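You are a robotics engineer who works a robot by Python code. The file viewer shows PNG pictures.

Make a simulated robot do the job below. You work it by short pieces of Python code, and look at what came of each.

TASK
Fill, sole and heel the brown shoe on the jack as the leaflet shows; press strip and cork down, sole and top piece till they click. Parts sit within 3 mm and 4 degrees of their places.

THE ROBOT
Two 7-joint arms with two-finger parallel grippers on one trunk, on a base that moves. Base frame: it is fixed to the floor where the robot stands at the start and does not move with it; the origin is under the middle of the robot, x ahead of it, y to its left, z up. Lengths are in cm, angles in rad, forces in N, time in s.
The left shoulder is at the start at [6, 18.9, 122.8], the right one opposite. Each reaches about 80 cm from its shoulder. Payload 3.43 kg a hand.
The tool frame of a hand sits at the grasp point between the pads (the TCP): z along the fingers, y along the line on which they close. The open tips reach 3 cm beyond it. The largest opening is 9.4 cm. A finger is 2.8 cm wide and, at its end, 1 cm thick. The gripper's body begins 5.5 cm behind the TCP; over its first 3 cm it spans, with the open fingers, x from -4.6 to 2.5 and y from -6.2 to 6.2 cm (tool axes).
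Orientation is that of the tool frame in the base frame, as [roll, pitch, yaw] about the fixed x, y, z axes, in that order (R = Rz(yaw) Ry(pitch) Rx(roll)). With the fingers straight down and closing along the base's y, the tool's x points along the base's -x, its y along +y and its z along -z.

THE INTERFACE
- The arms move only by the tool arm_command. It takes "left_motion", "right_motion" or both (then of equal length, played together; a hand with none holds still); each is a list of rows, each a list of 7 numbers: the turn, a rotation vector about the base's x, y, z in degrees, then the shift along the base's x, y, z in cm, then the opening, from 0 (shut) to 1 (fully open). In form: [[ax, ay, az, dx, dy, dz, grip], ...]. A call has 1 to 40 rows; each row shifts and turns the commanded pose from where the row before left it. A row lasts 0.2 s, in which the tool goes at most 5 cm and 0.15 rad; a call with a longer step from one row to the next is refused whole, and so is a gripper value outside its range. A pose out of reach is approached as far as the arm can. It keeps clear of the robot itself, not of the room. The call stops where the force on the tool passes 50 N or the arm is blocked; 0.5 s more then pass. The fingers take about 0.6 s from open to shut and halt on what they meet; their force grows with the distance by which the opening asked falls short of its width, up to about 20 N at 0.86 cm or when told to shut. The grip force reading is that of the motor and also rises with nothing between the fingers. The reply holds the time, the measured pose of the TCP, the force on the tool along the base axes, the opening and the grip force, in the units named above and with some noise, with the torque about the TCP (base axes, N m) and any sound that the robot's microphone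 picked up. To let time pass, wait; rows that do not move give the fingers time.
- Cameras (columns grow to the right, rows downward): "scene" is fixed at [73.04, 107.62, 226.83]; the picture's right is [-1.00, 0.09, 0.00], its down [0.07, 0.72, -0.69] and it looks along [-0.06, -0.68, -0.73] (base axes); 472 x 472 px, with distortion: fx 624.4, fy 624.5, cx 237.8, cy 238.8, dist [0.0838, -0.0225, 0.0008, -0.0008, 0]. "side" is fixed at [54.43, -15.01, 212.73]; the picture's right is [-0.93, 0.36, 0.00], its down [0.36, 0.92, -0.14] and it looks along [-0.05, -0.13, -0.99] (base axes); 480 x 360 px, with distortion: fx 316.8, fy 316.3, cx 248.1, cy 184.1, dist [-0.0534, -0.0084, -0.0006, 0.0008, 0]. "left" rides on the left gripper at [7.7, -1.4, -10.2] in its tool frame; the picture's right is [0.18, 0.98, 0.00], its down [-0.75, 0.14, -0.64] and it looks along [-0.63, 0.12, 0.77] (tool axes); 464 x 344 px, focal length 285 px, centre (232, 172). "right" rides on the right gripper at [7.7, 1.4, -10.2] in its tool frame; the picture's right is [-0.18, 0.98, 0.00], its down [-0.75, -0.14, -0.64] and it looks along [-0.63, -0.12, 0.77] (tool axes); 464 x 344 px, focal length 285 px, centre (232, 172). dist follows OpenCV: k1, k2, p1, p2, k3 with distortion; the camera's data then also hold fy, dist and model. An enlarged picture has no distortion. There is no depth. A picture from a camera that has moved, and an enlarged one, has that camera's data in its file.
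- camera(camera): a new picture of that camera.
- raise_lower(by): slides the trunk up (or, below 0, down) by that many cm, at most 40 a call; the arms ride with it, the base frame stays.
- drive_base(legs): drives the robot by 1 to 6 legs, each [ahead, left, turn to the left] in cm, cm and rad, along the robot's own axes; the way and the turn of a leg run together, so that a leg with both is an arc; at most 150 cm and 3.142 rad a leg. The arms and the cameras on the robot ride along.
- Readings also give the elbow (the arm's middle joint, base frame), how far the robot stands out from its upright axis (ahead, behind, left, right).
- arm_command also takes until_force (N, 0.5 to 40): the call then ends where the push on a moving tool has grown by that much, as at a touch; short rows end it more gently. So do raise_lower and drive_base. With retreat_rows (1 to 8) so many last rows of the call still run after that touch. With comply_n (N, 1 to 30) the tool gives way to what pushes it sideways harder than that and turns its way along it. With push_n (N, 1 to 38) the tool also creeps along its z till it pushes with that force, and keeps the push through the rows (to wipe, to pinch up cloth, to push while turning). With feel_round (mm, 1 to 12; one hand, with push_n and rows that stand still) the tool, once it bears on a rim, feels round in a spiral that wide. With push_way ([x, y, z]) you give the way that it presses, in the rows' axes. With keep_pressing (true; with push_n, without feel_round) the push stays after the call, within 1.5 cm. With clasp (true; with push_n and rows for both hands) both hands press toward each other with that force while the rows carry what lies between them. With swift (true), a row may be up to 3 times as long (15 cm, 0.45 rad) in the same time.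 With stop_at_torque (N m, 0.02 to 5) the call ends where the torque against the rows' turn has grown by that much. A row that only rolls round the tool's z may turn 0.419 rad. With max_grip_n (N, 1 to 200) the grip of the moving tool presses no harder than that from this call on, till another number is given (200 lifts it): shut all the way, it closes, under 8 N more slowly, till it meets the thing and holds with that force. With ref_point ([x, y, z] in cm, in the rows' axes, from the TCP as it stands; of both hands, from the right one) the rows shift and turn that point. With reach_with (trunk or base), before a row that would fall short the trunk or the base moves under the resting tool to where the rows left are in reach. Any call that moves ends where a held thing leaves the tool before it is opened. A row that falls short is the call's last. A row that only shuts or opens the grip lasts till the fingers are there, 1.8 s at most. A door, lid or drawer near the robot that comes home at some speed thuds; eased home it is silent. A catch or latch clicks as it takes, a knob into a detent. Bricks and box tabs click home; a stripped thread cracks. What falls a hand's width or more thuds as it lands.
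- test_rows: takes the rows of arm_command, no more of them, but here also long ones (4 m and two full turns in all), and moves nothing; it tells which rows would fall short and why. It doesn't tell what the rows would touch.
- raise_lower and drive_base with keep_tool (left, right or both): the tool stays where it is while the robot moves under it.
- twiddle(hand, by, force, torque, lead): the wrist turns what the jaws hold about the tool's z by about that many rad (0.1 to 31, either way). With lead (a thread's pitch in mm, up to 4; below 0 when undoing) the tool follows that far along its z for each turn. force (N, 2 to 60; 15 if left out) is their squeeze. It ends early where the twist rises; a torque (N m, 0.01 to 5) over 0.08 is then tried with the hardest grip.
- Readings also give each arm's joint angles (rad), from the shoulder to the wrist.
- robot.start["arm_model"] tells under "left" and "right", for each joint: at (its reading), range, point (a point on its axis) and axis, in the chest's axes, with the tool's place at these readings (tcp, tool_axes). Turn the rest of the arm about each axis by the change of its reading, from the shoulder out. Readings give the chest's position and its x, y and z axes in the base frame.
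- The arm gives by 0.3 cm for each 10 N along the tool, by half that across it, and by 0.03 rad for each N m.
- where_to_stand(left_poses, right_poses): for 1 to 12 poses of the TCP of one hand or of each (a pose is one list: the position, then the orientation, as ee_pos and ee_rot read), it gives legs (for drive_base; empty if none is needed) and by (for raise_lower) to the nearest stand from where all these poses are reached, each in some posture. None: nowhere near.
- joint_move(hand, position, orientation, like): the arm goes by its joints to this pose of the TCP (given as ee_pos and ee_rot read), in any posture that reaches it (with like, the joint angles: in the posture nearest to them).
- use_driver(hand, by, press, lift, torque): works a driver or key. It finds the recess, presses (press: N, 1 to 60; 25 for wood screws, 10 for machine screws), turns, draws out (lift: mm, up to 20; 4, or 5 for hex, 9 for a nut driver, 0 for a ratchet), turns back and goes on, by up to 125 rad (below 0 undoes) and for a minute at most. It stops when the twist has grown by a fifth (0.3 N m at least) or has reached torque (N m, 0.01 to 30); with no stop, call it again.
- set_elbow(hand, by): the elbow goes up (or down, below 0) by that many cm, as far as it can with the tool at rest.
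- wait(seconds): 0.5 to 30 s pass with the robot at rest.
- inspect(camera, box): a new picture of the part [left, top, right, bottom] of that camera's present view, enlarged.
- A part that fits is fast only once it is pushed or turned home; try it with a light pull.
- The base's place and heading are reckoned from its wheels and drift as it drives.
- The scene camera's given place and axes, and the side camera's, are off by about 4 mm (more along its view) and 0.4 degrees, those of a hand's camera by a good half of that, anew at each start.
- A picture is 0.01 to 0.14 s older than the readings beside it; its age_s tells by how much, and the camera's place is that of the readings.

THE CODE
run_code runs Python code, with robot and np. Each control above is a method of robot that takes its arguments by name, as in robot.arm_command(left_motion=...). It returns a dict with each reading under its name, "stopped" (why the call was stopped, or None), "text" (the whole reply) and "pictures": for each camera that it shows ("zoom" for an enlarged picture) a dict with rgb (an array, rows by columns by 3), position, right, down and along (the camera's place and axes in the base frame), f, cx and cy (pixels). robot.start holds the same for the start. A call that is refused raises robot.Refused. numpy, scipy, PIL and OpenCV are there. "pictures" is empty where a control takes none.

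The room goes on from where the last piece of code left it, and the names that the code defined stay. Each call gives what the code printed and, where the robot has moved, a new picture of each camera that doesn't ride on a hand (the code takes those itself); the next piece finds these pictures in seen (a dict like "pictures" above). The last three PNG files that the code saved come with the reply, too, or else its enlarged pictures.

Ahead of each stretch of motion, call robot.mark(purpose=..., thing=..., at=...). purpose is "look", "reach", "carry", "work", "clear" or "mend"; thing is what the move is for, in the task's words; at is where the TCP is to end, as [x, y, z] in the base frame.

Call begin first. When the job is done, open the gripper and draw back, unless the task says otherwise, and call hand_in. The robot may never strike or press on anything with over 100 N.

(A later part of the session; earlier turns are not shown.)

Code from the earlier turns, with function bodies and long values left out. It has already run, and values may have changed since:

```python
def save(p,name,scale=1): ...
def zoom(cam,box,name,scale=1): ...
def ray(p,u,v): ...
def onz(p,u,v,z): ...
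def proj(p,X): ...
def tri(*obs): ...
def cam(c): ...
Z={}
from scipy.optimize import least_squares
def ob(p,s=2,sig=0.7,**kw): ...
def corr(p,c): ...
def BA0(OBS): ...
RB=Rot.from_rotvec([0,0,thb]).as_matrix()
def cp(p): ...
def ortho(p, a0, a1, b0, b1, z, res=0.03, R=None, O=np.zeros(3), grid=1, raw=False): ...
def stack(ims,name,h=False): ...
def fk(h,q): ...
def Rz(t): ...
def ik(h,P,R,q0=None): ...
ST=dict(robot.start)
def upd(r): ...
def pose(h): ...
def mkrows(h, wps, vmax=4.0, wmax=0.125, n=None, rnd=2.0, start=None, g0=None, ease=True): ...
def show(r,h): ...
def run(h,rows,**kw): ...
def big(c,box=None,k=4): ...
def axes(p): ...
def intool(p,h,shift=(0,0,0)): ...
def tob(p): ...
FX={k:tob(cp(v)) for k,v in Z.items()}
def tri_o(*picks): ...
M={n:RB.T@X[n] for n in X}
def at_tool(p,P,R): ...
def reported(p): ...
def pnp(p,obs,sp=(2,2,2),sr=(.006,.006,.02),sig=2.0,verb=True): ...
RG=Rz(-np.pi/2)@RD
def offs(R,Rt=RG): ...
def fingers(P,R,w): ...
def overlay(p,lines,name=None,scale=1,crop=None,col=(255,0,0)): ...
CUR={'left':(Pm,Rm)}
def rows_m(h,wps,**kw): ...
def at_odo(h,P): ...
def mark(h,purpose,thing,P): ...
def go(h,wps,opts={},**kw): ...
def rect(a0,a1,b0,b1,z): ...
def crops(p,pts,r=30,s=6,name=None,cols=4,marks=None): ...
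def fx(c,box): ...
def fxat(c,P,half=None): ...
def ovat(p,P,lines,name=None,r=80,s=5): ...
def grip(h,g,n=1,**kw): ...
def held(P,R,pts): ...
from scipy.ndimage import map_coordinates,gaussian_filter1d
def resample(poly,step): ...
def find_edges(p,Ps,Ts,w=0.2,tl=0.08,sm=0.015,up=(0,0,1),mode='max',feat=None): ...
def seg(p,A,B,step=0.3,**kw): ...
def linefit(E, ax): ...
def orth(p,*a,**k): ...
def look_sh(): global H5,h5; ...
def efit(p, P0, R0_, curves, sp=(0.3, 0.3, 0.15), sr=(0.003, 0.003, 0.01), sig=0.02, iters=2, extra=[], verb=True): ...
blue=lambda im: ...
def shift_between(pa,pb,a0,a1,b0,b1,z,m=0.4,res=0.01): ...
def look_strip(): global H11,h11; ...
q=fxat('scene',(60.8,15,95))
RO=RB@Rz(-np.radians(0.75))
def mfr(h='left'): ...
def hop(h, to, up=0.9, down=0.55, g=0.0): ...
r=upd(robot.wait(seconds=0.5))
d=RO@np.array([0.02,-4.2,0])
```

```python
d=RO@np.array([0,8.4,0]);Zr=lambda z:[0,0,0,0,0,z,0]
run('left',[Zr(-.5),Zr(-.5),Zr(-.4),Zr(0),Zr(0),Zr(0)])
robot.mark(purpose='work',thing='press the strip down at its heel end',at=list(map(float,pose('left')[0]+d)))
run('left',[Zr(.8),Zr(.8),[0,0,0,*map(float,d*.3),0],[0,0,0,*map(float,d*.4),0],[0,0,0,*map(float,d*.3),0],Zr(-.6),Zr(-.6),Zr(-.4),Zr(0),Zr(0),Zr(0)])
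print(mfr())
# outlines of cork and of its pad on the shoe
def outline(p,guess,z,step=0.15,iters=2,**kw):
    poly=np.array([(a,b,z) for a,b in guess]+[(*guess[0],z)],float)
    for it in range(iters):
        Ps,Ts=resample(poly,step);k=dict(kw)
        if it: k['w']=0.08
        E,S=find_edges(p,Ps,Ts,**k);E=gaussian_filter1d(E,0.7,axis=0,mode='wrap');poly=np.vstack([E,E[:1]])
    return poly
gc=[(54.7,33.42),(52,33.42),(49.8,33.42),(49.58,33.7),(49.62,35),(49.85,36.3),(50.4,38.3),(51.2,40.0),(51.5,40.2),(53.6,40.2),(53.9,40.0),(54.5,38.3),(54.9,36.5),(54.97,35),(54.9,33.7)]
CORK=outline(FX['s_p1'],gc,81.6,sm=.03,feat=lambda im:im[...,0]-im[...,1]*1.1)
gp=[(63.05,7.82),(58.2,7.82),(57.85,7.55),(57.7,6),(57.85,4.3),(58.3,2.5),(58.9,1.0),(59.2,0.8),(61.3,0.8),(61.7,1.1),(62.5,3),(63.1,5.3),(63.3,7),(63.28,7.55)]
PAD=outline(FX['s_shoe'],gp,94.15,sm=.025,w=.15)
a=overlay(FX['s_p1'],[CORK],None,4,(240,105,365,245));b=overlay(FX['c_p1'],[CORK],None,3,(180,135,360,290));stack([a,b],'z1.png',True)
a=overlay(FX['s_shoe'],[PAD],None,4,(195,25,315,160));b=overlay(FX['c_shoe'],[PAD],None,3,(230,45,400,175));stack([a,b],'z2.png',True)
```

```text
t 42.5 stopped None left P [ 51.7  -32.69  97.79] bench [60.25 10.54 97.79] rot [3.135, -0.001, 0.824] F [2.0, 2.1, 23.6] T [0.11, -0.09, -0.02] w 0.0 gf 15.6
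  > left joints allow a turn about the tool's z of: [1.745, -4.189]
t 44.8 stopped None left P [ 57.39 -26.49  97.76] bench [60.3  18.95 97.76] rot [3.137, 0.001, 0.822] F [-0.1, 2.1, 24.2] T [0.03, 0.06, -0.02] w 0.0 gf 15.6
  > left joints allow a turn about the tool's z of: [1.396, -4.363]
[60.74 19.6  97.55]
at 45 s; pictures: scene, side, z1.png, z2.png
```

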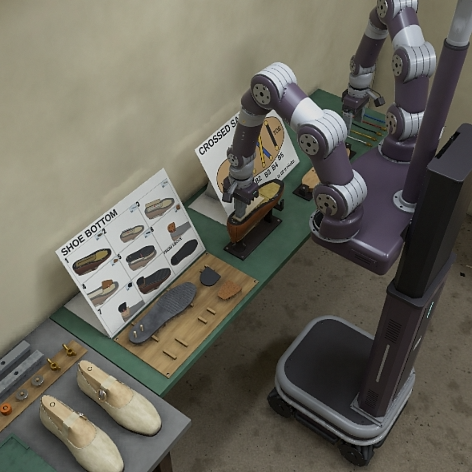

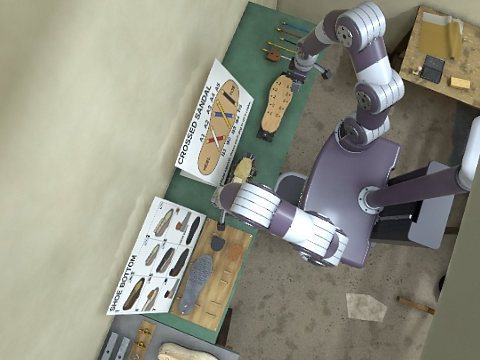

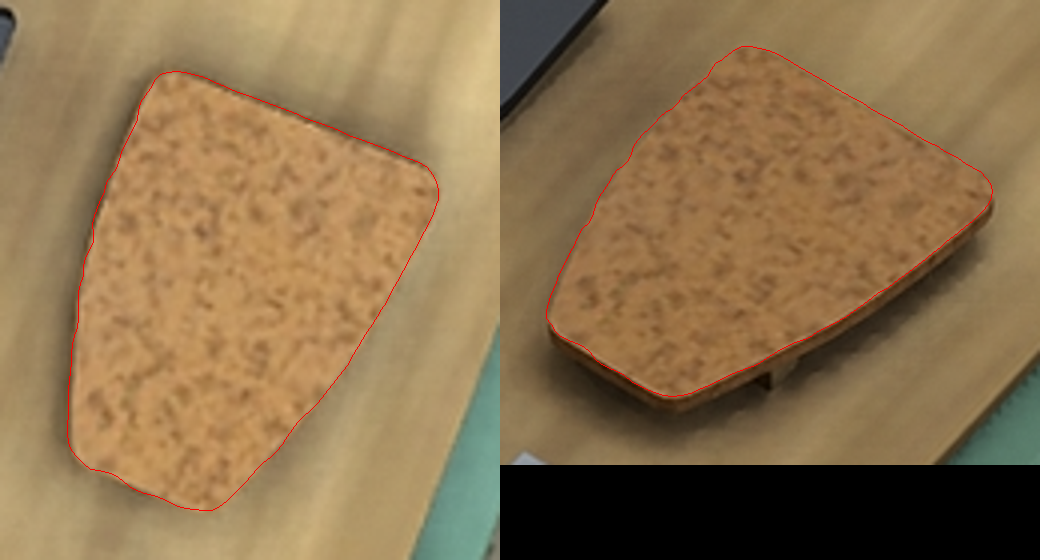

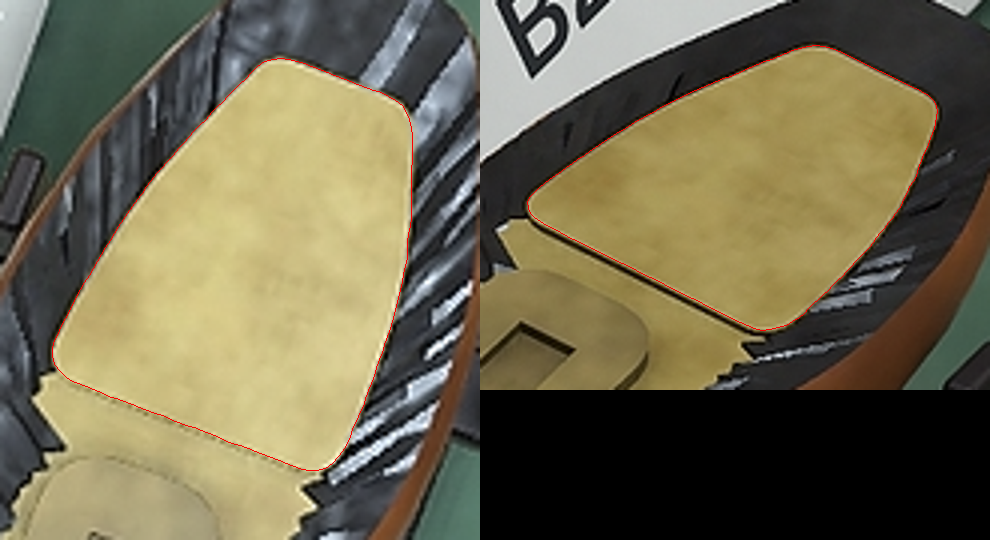

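```python
from scipy.spatial import cKDTree
def sdist(poly,Q):
    Ps,Ts=resample(poly,0.02);d,i=cKDTree(Ps[:,:2]).query(Q[:,:2]);N=np.cross(Ts[i],[0,0,1])[:,:2];return ((Q[:,:2]-Ps[i,:2])*N).sum(1)
def fit_outline(src,dst,c,x0):
    # turn src about c by x[2], put c at x[:2]; x[3] = margin
    def T(x): return (src-np.r_[c,0])@Rz(x[2]).T+[x[0],x[1],0]
    s=least_squares(lambda x:sdist(dst,T(x))-x[3],x0,loss='soft_l1',f_scale=.03);return s.x,np.sqrt(np.mean(s.fun**2))
cg=np.array([52.27,35.1])
xc,e=fit_outline(CORK,PAD,cg,[60.5,6.05,np.pi,0]);print(xc[:2],np.degrees(xc[2]),xc[3],e)
print('cork',CORK.min(0),CORK.max(0),'pad',PAD.min(0),PAD.max(0))
Ps,_=resample(CORK,0.03)
for bc in (34.8,35.1,35.4):
    out=[]
    for th in range(-8,9,2):
        Q=(Ps-[52.27,bc,0])@Rz(np.radians(th));m=np.abs(Q[:,1])<1.4;out.append(round(float(np.ptp(Q[m,0])),2))
    print(bc,out)
for b in np.arange(33.6,37.1,.4):
    m=np.abs(Ps[:,1]-b)<.05;print(round(b,1),Ps[m,0].min().round(2),Ps[m,0].max().round(2),end=' | ')
```

```text
[60.44  5.97] 180.06643002369182 -0.0795611506382509 0.03143173879653372
cork [49.53 33.3  81.6 ] [54.98 40.22 81.6 ] pad [57.64  0.83 94.15] [63.28  7.83 94.15]
34.8 [5.37, 5.37, 5.38, 5.39, 5.45, 5.52, 5.59, 5.65, 5.71]
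35.1 [5.37, 5.37, 5.38, 5.39, 5.45, 5.52, 5.59, 5.65, 5.71]
35.4 [5.37, 5.37, 5.38, 5.39, 5.45, 5.52, 5.59, 5.65, 5.71]
33.6 49.6 54.85 | 34.0 49.53 54.92 | 34.4 49.57 54.89 | 34.8 49.62 54.92 | 35.2 49.67 54.92 | 35.6 49.72 54.98 | 36.0 49.8 54.98 | 36.4 49.88 54.93 | 36.8 49.95 54.85 |
at 45 s; pictures: none, as the robot has not moved
```

```python
CUR['left']=(np.array([60.76,19.6,96.8]),RG)
RC=Rz(np.radians(-4))@RG
mark('left','reach','cork',(52.25,35.0,84.25))
go('left',[((60.76,19.6,99.8),RG,0.0),((55.5,31,99),RC,0.4),((52.25,35.0,91),RC,0.7),((52.25,35.0,85.6),RC,0.7)],vmax=3.5,rnd=2)
print(mfr())
H12=big('left',[90,0,420,215],4)
overlay(at_tool(H12,*CUR['left']),[CORK]+fingers(*CUR['left'],ST['left_grip_width']),'z1.png');
q=fxat('scene',(52,36,82));ovat(q,(52,36,82),[CORK]+fingers(*CUR['left'],ST['left_grip_width']),'z2.png',r=130,s=3);
q2=fxat('scene',(60.8,14,94));ovat(q2,(60.8,15,94.5),[rect(59.30,62.30,9.10,21.62,94.5)],'z3.png',r=140,s=3);
```

```text
t 47.8 stopped None left P [61.61 -9.44 85.74] bench [51.97 34.41 85.74] rot [3.138, 0.003, 0.753] F [-0.4, -0.1, -0.4] T [0.04, 0.0, -0.01] w 6.61 gf 0.1
  > left joints allow a turn about the tool's z of: [0.873, -5.061]
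  model by readings [52.22 34.95 84.78] aim [52.25 35.   85.6 ]
[52.19 35.01 85.53]
at 48 s; pictures: scene, side, z1.png, z2.png, z3.png
```

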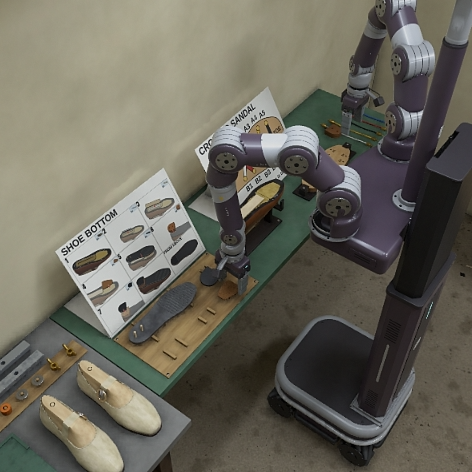

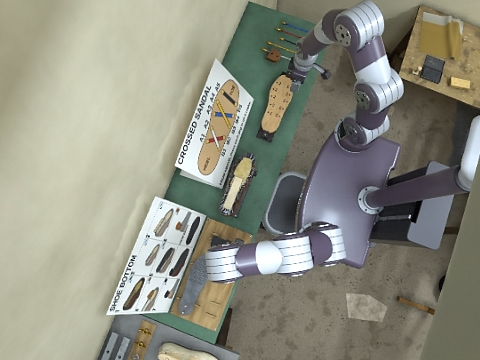

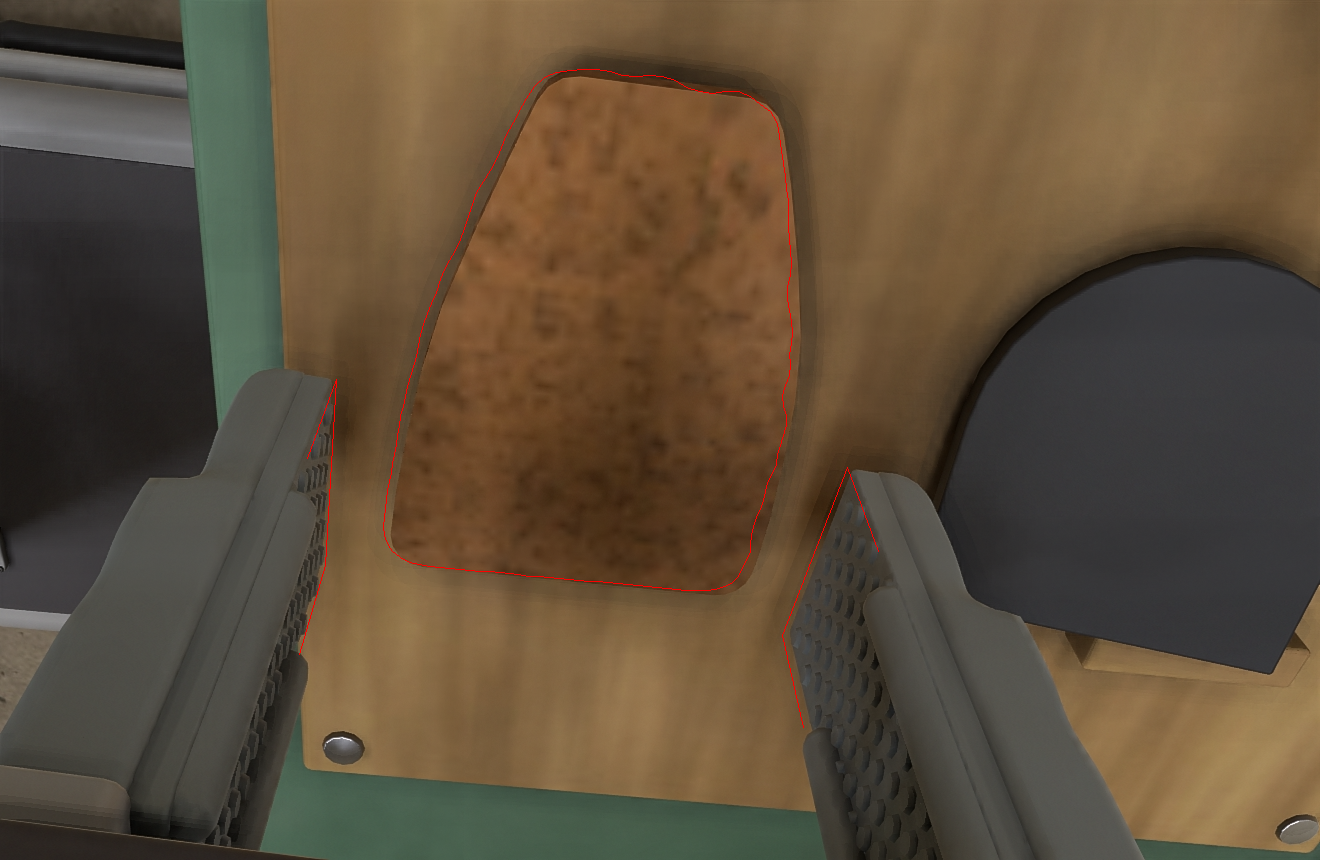

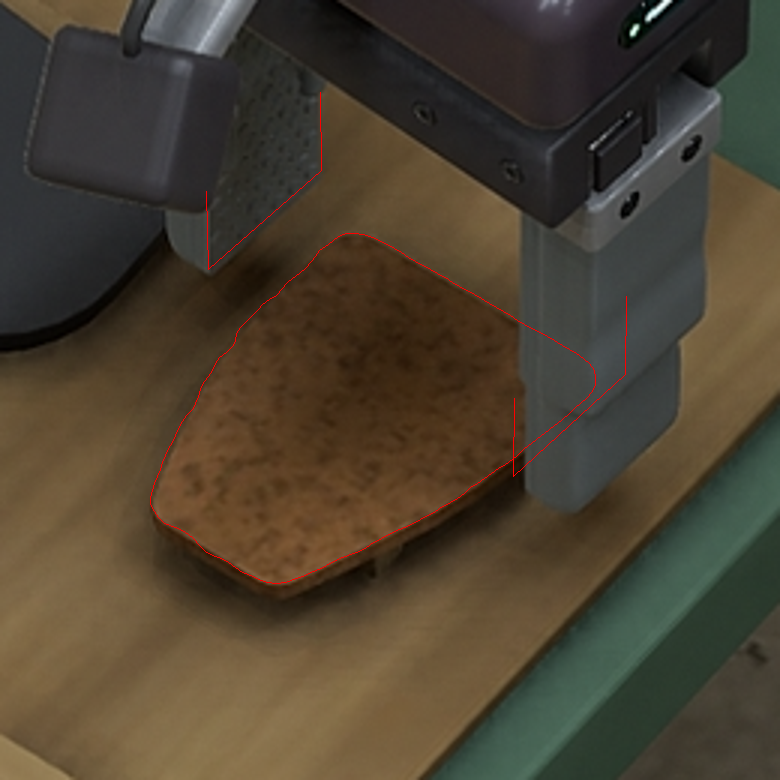

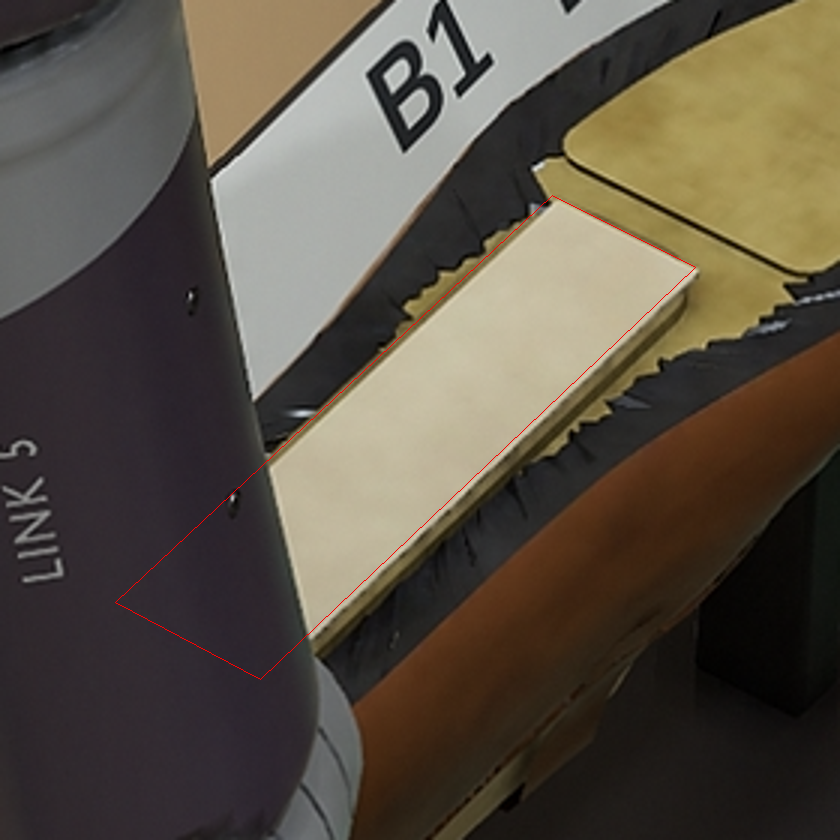

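```python
H12=big('left',[90,0,464,215],4)
red=lambda im:(im[...,0]-im[...,1])/(im[...,0]+im[...,1]+1)*300
P12,R12=efit(H12,*CUR['left'],[(CORK,.2,dict(feat=red,sm=.02))],sig=.04,extra=[(M['b2'],(343,746)),(M['b1'],(1298,828)),(M['tpL'],(1274,674))])
h12=at_tool(H12,P12,R12)
CORK2=outline(h12,CORK[:-1,:2],81.6,step=.1,sm=.012,w=.12,tl=.06)
print(CORK2.min(0),CORK2.max(0))
overlay(h12,[CORK2],'z1.png',1.4,(340,30,860,640));
Z['s_sh2']=fxat('side',(60.8,15,94));orth(Z['s_sh2'],56,66,2,25,94.5,0.025).save('z2.png')
```

```text
curves (median, mad, n): [(-0.011, 0.016, 108)]
tool [52.12 34.98 85.53] shift [-0.13 -0.02 -0.07] turn deg [-0.12 -0.03  0.33] | minus reported [ 0.08  0.57 -0.17] [0.13 0.25 0.76] sd [0.03 0.04 0.04 0.16 0.13 0.14]
[49.52 33.29 81.6 ] [54.94 40.11 81.6 ]
at 48 s; pictures: z1.png, z2.png
```

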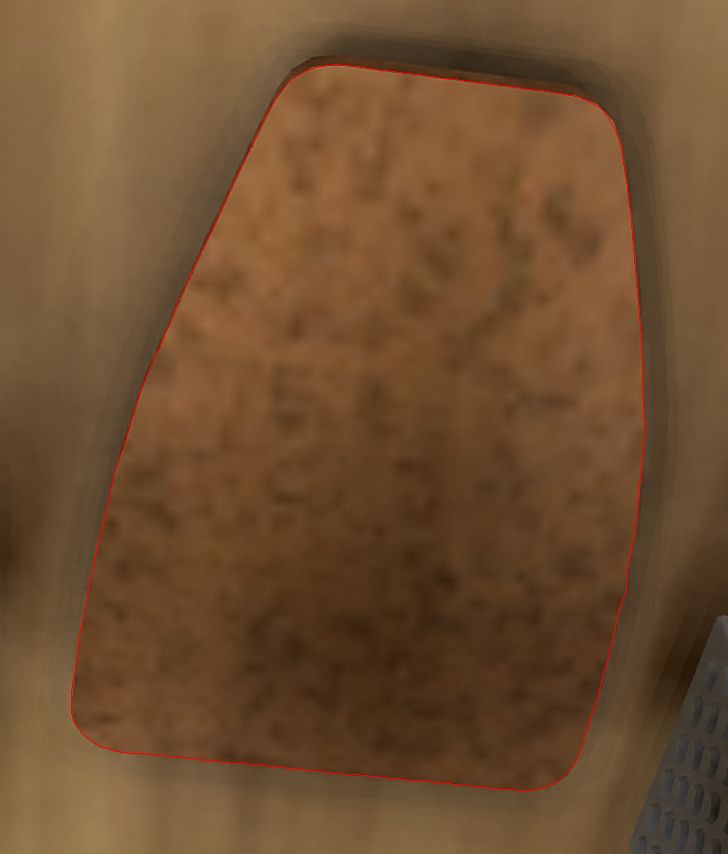

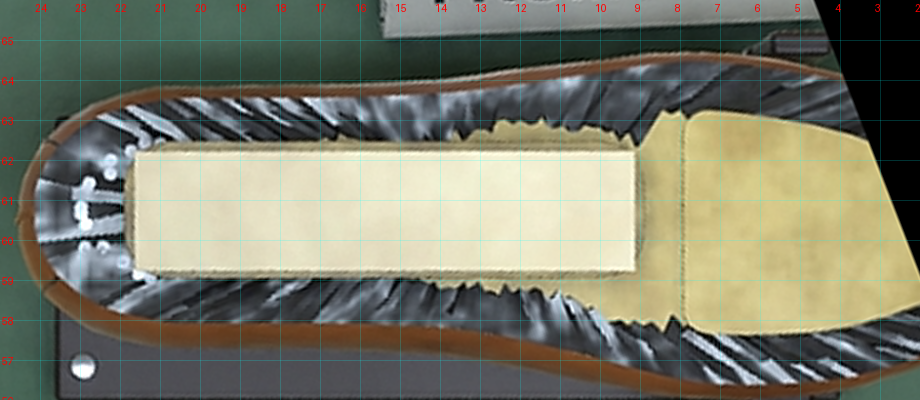

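```python
RC=Rz(np.radians(-3.7))@RG
CUR['left']=(P12,RC)
Ps,_=resample(CORK2,0.03);Q=(Ps-[52.25,35.0,0])@Rz(np.radians(-3.7));m=np.abs(Q[:,1])<1.4;print(Q[m,0].min(),Q[m,0].max())
ac=52.25+(Q[m,0].min()+Q[m,0].max())/2
go('left',[((ac,35.0,84.24),RC,0.66)],n=3)
grip('left',0.0,max_grip_n=8)
H13=big('left',[90,0,420,215],4)
overlay(at_tool(H13,*CUR['left']),[CORK2]+fingers(*CUR['left'],ST['left_grip_width']),'z1.png');
```

```text
-2.6511503075694134 2.728132382126811
t 49.2 stopped None left P [61.76 -9.59 84.3 ] bench [52.18 34.4  84.3 ] rot [-3.138, 0.003, 0.754] F [-0.5, 0.0, -0.3] T [0.02, -0.01, 0.01] w 6.24 gf 0.1
  > left joints allow a turn about the tool's z of: [0.873, -5.061]
  model by readings [52.33 34.97 84.09] aim [52.29 35.   84.24]
t 50.4 stopped None left P [61.74 -9.58 84.46] bench [52.16 34.4  84.46] rot [3.141, 0.001, 0.753] F [0.0, -1.1, 0.9] T [-0.05, -0.02, -0.02] w 5.28 gf 8.1
  > left joints allow a turn about the tool's z of: [0.873, -5.061]
at 50 s; pictures: scene, side, z1.png
```

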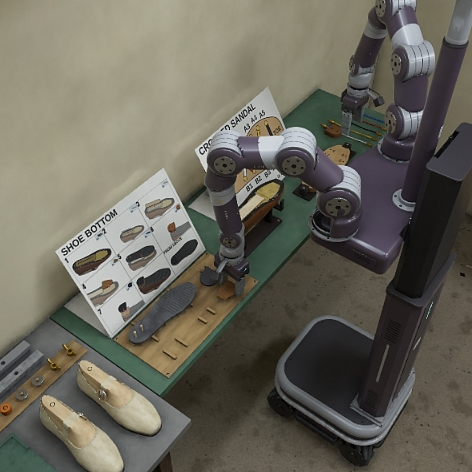

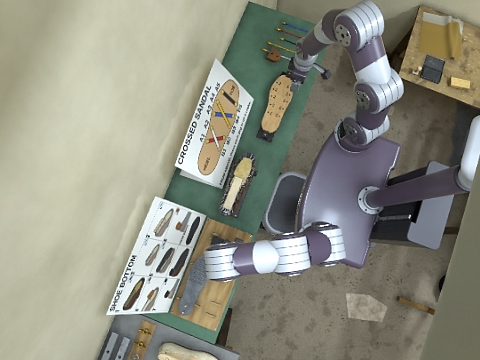

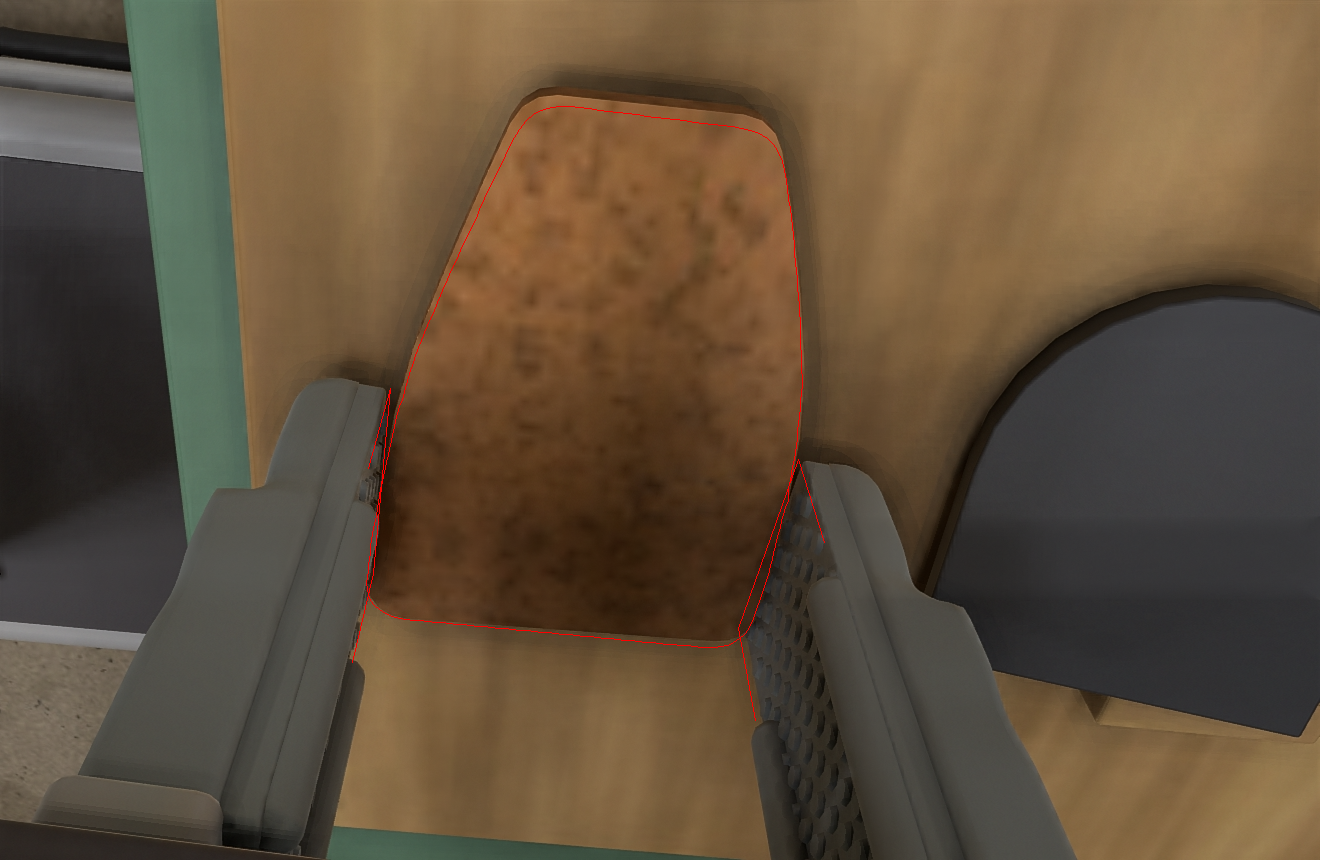

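```python
ck=CORK2[(CORK2[:,1]>36.5)];ck2=CORK2[(CORK2[:,1]<33.45)]
ckm=resample(CORK2,.1)[0];i0=np.where(ckm[:,1]>36.6)[0]
farc=[(50.3,33.3,81.6),(54.3,33.3,81.6)]
print(CORK2[:3],CORK2[CORK2[:,1]<33.36][:,1].mean())
P13,R13=efit(H13,*CUR['left'],[(ckm[i0],.15,dict(sm=.012,tl=.06)),([(50.3,33.31,81.6),(54.3,33.31,81.6)],.2,dict(sm=.012))],sr=(.002,.002,.02))
xc,e=fit_outline(CORK2,PAD,cg,[60.44,5.97,np.pi,-.08]);print(xc[:2],np.degrees(xc[2]),xc[3],e)
def cork_T(P): return Rz(xc[2])@(np.array(P)-np.r_[cg,0])+[xc[0],xc[1],94.15+0.4-81.6]
Pt=cork_T(P13);Rt=Rz(np.radians(offs(R13)[2])+xc[2])@RG;print(Pt,offs(R13))
CKH=(CORK2-P13)@R13   # cork outline in the tool frame
yw=offs(R13)[2];CUR['left']=(P13,Rz(np.radians(yw))@RG)
Y=lambda d:Rz(np.radians(d))@RG
wps=[((*P13[:2],88),Y(yw),0),((52.6,33,99),Y(yw+50),0),((57,18,102),Y(yw+120),0),((Pt[0],Pt[1],101),Y(yw+180),0),((Pt[0],Pt[1],Pt[2]+1.5),Y(yw+180),0)]
rows=rows_m('left',wps,vmax=3.2,wmax=0.135);print(len(rows),robot.test_rows(left_motion=rows)['text'])
```

```text
[[54.47 33.32 81.6 ]
 [54.38 33.31 81.6 ]
 [54.28 33.31 81.6 ]] 33.301398342770746
curves (median, mad, n): [(-0.001, 0.002, 65), (0.001, 0.005, 20)]
tool [52.27 34.87 84.16] shift [-0.02 -0.13 -0.08] turn deg [ 0.   -0.01 -1.22] | minus reported [-0.04  0.53 -0.31] [ 0.02  0.22 -0.38] sd [0.03 0.02 0.04 0.11 0.11 0.46]
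[60.42  5.93] 179.6351719715324 -0.09741385760489561 0.010361134674986412
[60.42  6.16 97.11] [ 0.   -0.01 -4.92]
28 every row is in reach
at 50 s; pictures: scene, side
```

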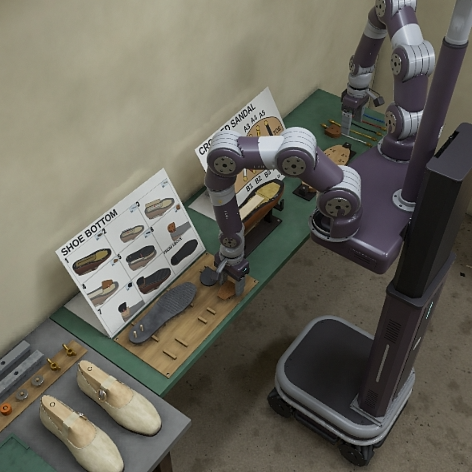

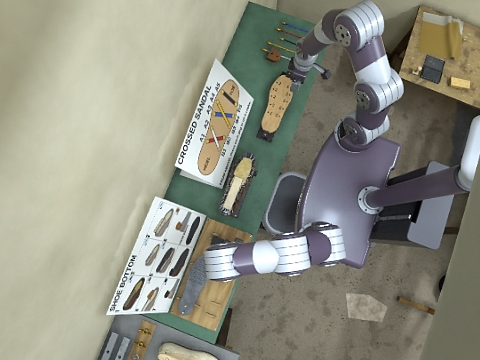

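```python
CUR['left']=(np.array([52.28,34.92,84.2]),Y(-3.7));yt=yw+np.degrees(xc[2])
wps=[((52.28,34.92,88),Y(-3.7),0),((54,33,99.5),Y(45),0),((58.5,18,102),Y(115),0),((Pt[0],Pt[1],101),Y(yt),0),((Pt[0],Pt[1],Pt[2]+1.6),Y(yt),0)]
mark('left','carry','cork onto its pad at the toe',Pt)
go('left',wps,vmax=3.2,wmax=0.135);print(mfr())
H14=big('left',[90,0,420,215],4)
overlay(at_tool(H14,*CUR['left']),[PAD,held(*CUR['left'],CKH),rect(59.30,62.30,9.10,21.62,94.5)],'z1.png');
q=fxat('scene',(60.5,5,95));ovat(q,(60.5,5,95.5),[held(*CUR['left'],CKH)]+fingers(*CUR['left'],5.3),'z2.png',r=120,s=3.5);
```

```text
t 56.8 stopped None left P [ 48.02 -36.12  98.88] bench [59.83  5.52 98.88] rot [3.141, 0.003, -2.416] F [0.8, 0.0, -0.4] T [0.0, -0.02, 0.0] w 5.28 gf 7.1
  > left joints allow a turn about the tool's z of: [4.887, -1.047]
  model by readings [60.33  6.15 98.62] aim [60.42  6.16 98.71]
[60.47  6.17 98.67]
at 57 s; pictures: scene, side, z1.png, z2.png
```

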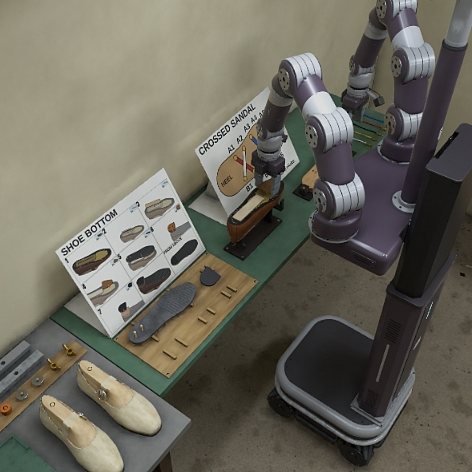

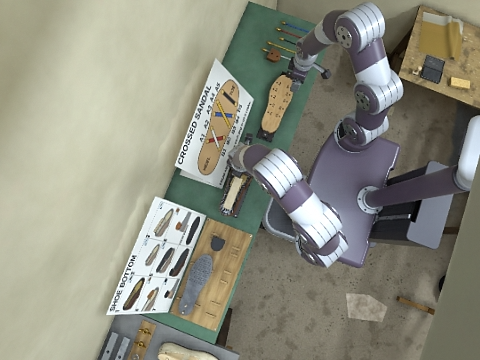

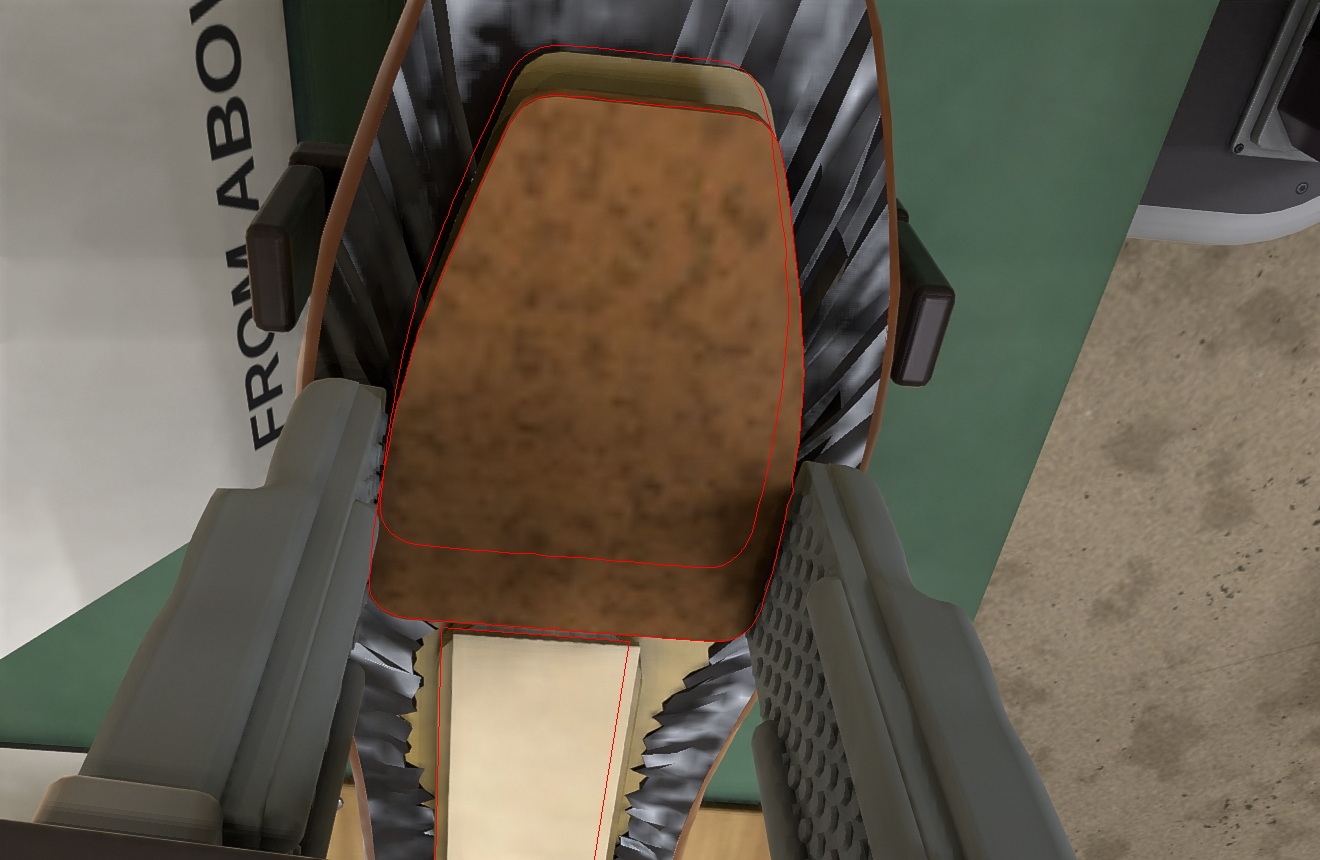

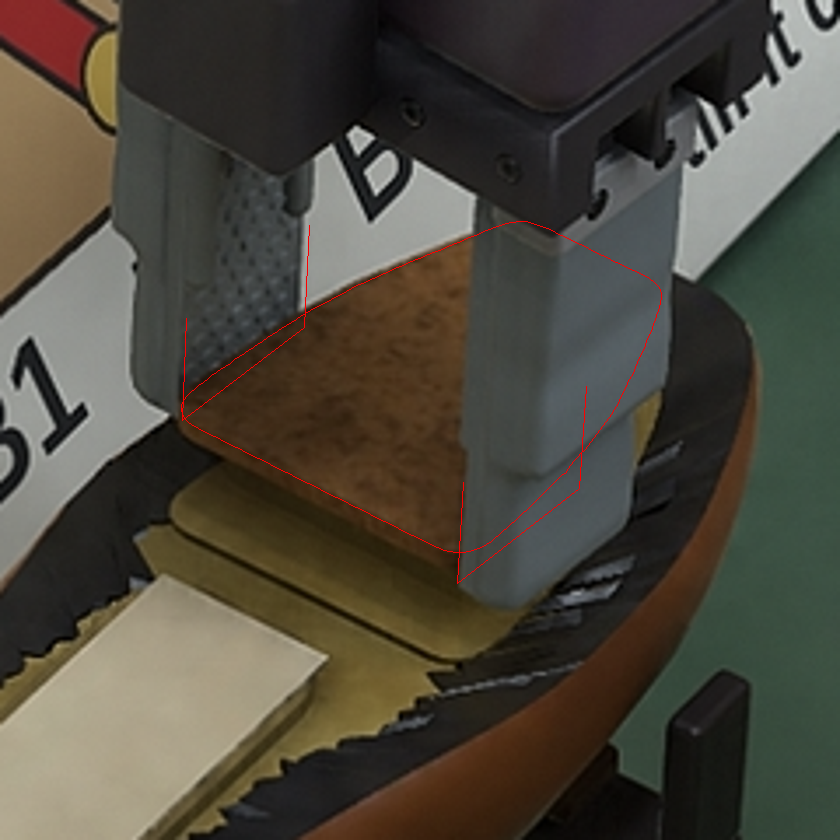

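```python
z=94.5;p=Z['s_sh2']
print([linefit(seg(p,(a,9.5,z),(a,21,z),w=0.08,sm=.02,tl=.15,feat=blue),0) for a in(59.26,62.26)],[linefit(seg(p,(59.5,b,z),(62,b,z),.15,w=0.1,sm=.02,tl=.1,feat=blue),1) for b in(9.1,21.62)])
gs=[(60.8,24.12),(59.6,23.75),(58.6,22.7),(58.08,21.3),(57.98,19),(57.95,15),(57.7,12.5),(57.1,9.8),(56.55,7.5),(56.42,5.8),(56.6,4),(57.2,1.6),(58.0,-0.3),(58.7,-1.1),(59.6,-1.42),(61,-1.42),(61.9,-1.05),(62.6,0.2),(63.3,2),(64.0,4),(64.45,6.3),(64.5,7.8),(64.2,10.3),(63.8,13.5),(63.63,17),(63.62,20.5),(63.3,22.2),(62.6,23.2),(61.8,23.85)]
org=lambda im:np.clip(im[...,0]-im[...,2],0,30)
SHOE=outline(FX['c_shoe'],gs,94.1,step=.2,sm=.025,w=.2)
h14=at_tool(H14,*CUR['left'])
a=overlay(FX['s_shoe'],[SHOE],None,2,(110,0,340,358));b=overlay(FX['c_shoe'],[SHOE],None,2.2,(50,20,430,340));stack([a,b],'z1.png',True)
pm=resample(PAD,.1)[0];i0=np.where(pm[:,1]<1.5)[0]
sm_=resample(SHOE,.1)[0];iL=np.where((sm_[:,1]<4.5)&(sm_[:,1]>1)&(sm_[:,0]>61))[0];iR=np.where((sm_[:,1]<6)&(sm_[:,1]>0)&(sm_[:,0]<60))[0]
P14,R14=efit(H14,*CUR['left'],[(pm[i0],.1,dict(sm=.012,tl=.05,w=.25)),([(59.26,9.6,z),(59.26,15,z)],.3,dict(feat=blue,w=.25)),([(62.26,9.6,z),(62.26,15,z)],.3,dict(feat=blue,w=.25)),([(59.5,9.1,z),(62,9.1,z)],.2,dict(feat=blue,w=.25)),(sm_[iL],.2,dict(feat=org,w=.2)),(sm_[iR],.2,dict(feat=org,w=.2))],sig=.03)
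print(offs(R14,Y(yt)))
overlay(at_tool(H14,P14,R14),[PAD,SHOE,held(P14,R14,CKH),rect(59.26,62.26,9.10,21.62,94.5)],'z2.png',1,(250,0,1000,860));
```

```text
['at 15.20: 59.232 slope 0.02 deg rms 0.004 n 38', 'at 15.20: 62.218 slope -0.03 deg rms 0.003 n 38'] ['at 60.77: 9.128 slope -0.03 deg rms 0.003 n 17', 'at 60.77: 21.635 slope 0.12 deg rms 0.006 n 17']
curves (median, mad, n): [(-0.002, 0.005, 38), (0.005, 0.005, 15), (-0.008, 0.005, 15), (-0.003, 0.003, 12), (0.0, 0.005, 18), (-0.0, 0.005, 30)]
tool [60.53  6.11 98.67] shift [ 0.11 -0.05 -0.05] turn deg [ 0.01  0.   -0.4 ] | minus reported [ 0.58  0.7  -0.1 ] [-0.2  -0.1   0.57] sd [0.02 0.02 0.03 0.16 0.17 0.12]
[ 0.01  0.   -0.4 ]
at 57 s; pictures: z1.png, z2.png
```

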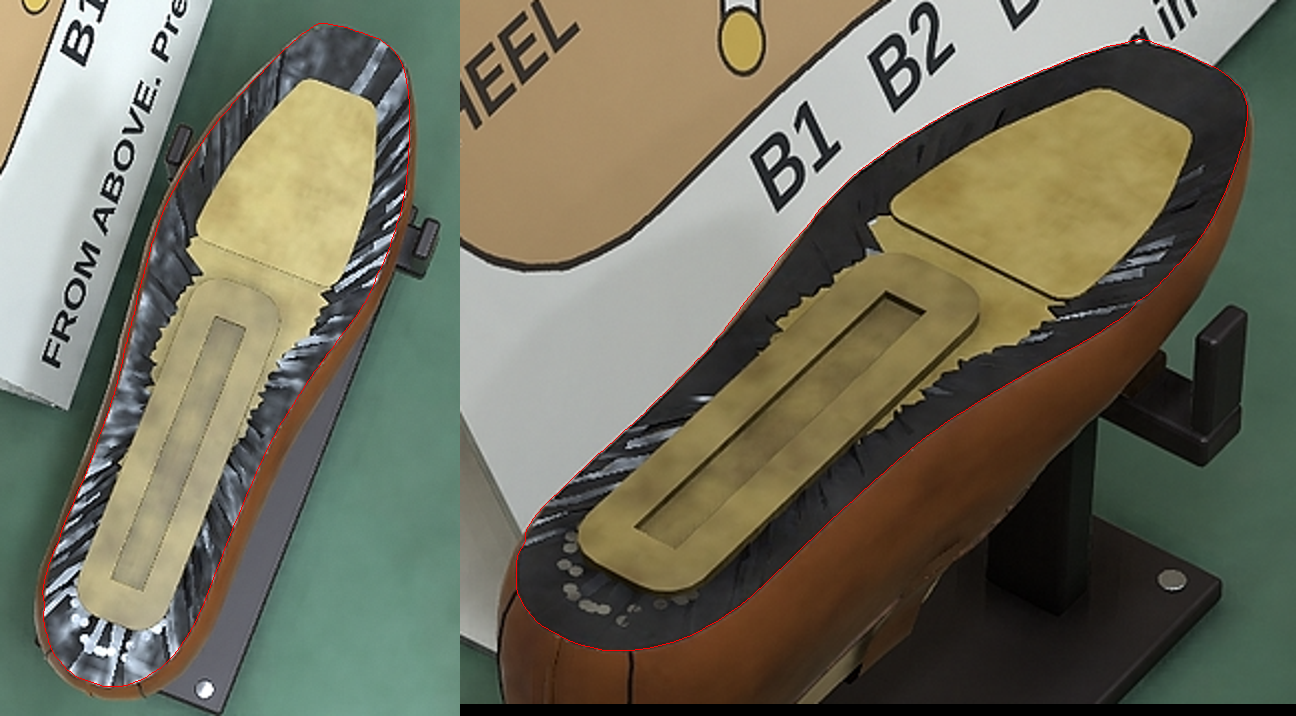

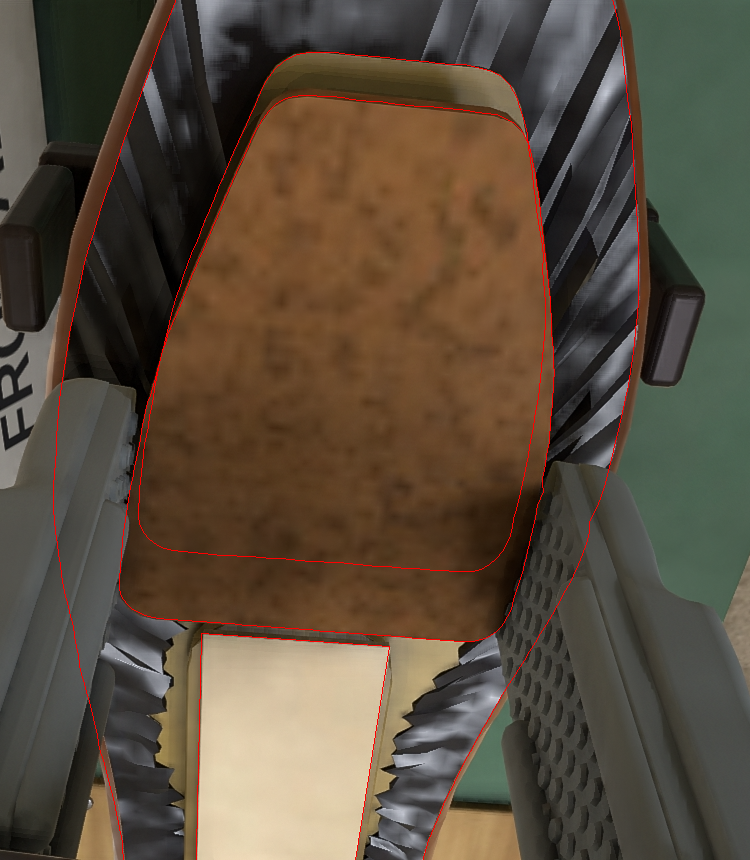

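```python
CUR['left']=(P14,Y(yt-0.4))
go('left',[((Pt[0]+0.02,Pt[1],97.25),Y(yt),0)],opts=dict(until_force=5),n=4)
CUR['left']=(np.array([Pt[0],Pt[1],97.25]),Y(yt));print(mfr())
H15=big('left',[90,0,420,215],4)
z=94.5
def fit_toe(H,P,R):
    return efit(H,P,R,[([(59.25,10,z),(59.25,14,z)],.3,dict(feat=blue,w=.2)),([(62.25,10,z),(62.25,14,z)],.3,dict(feat=blue,w=.2)),([(59.5,9.12,z),(62,9.12,z)],.2,dict(feat=blue,w=.2)),(sm_[iL],.2,dict(feat=org,w=.2)),(sm_[iR][sm_[iR][:,1]<4.5],.2,dict(feat=org,w=.2))],sig=.03)
P15,R15=fit_toe(H15,*CUR['left'])
CKT=np.array([cork_T(p) for p in CORK2])
overlay(at_tool(H15,P15,R15),[CKT+[0,0,P15[2]-Pt[2]],SHOE],'z1.png',1,(250,0,1000,860));
```

```text
t 57.9 stopped None left P [ 47.97 -35.99  97.43] bench [59.71  5.59 97.43] rot [3.139, 0.005, -2.407] F [0.2, -0.4, 0.2] T [0.01, 0.02, -0.03] w 5.28 gf 7.8
  > left joints allow a turn about the tool's z of: [4.887, -1.047]
  model by readings [60.41  6.17 97.22] aim [60.44  6.16 97.25]
[60.34  6.23 97.22]
curves (median, mad, n): [(0.008, 0.0, 9), (-0.006, 0.0, 9), (-0.001, 0.0, 12), (0.001, 0.003, 18), (0.002, 0.005, 23)]
tool [60.47  6.24 97.27] shift [0.04 0.09 0.02] turn deg [ 0.01 -0.    0.14] | minus reported [ 0.66  0.59 -0.15] [-0.23 -0.23  0.36] sd [0.01 0.03 0.03 0.17 0.17 0.13]
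at 58 s; pictures: scene, side, z1.png
```

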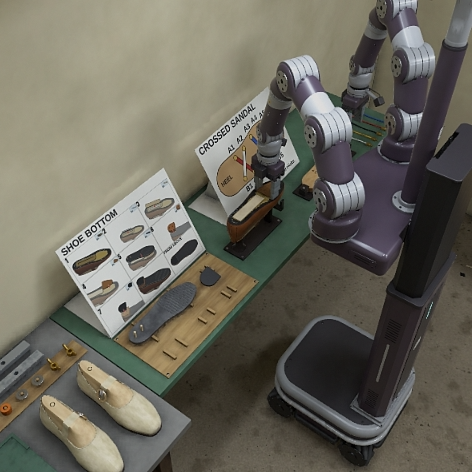

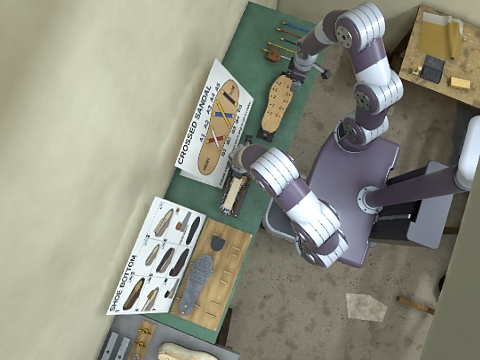

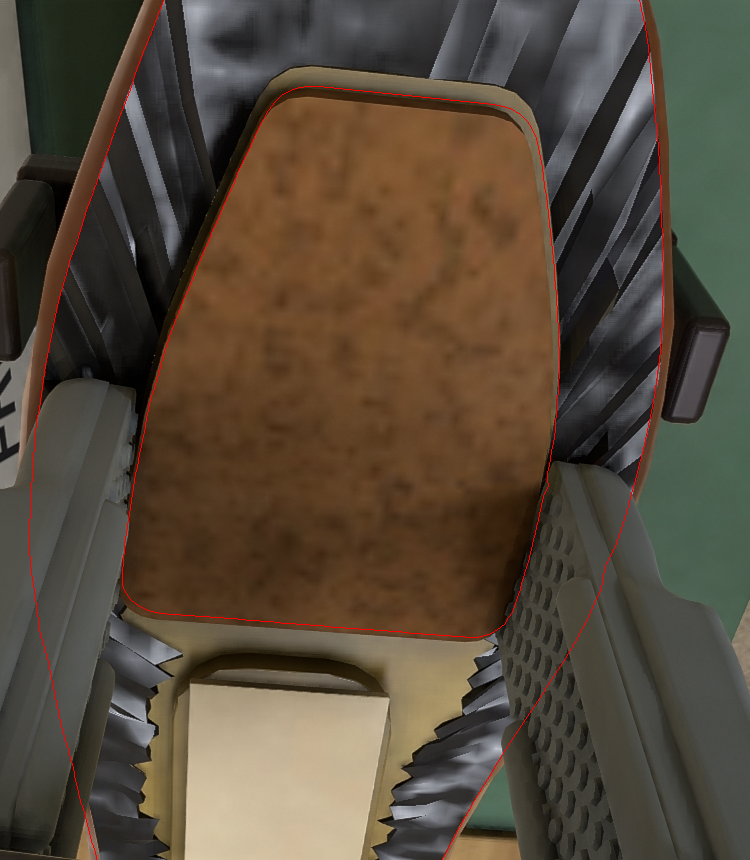

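```python
d=RO@np.array([-0.03,-0.08,-0.09]);d2=RO@np.array([0,-1.6,0])
run('left',[[0,0,0,*map(float,d),0],[0,0,0,0,0,0,0],[0,0,0,0,0,0,0.61],[0,0,0,0,0,0,0.63],[0,0,0,0,0,0.5,0.63],[0,0,0,0,0,0.6,0.63]])
CUR['left']=(np.array([60.44,6.16,98.28]),Y(yt))
H16=big('left',[90,0,420,215],4)
P16,R16=fit_toe(H16,*CUR['left'])
overlay(at_tool(H16,P16,R16),[CKT,SHOE],'z1.png',1,(250,0,1000,860));
q=fxat('scene',(60.5,5,95));ovat(q,(60.5,5,95.5),[CKT],'z2.png',r=120,s=3.5);
```

```text
t 60.5 stopped None left P [ 47.99 -36.04  98.49] bench [59.76  5.56 98.49] rot [-3.14, 0.001, -2.406] F [0.4, -0.7, 0.4] T [-0.01, 0.0, 0.0] w 5.87 gf 0.1
  > left joints allow a turn about the tool's z of: [4.887, -1.047]
curves (median, mad, n): [(0.004, 0.001, 12), (-0.004, 0.002, 13), (0.0, 0.001, 12), (-0.001, 0.002, 18), (-0.0, 0.003, 23)]
tool [60.42  6.15 98.36] shift [-0.02 -0.01  0.08] turn deg [ 0.01 -0.    0.26] | minus reported [ 0.56  0.54 -0.23] [ 0.   -0.06  0.6 ] sd [0.02 0.03 0.03 0.17 0.17 0.12]
at 60 s; pictures: scene, side, z1.png, z2.png
```

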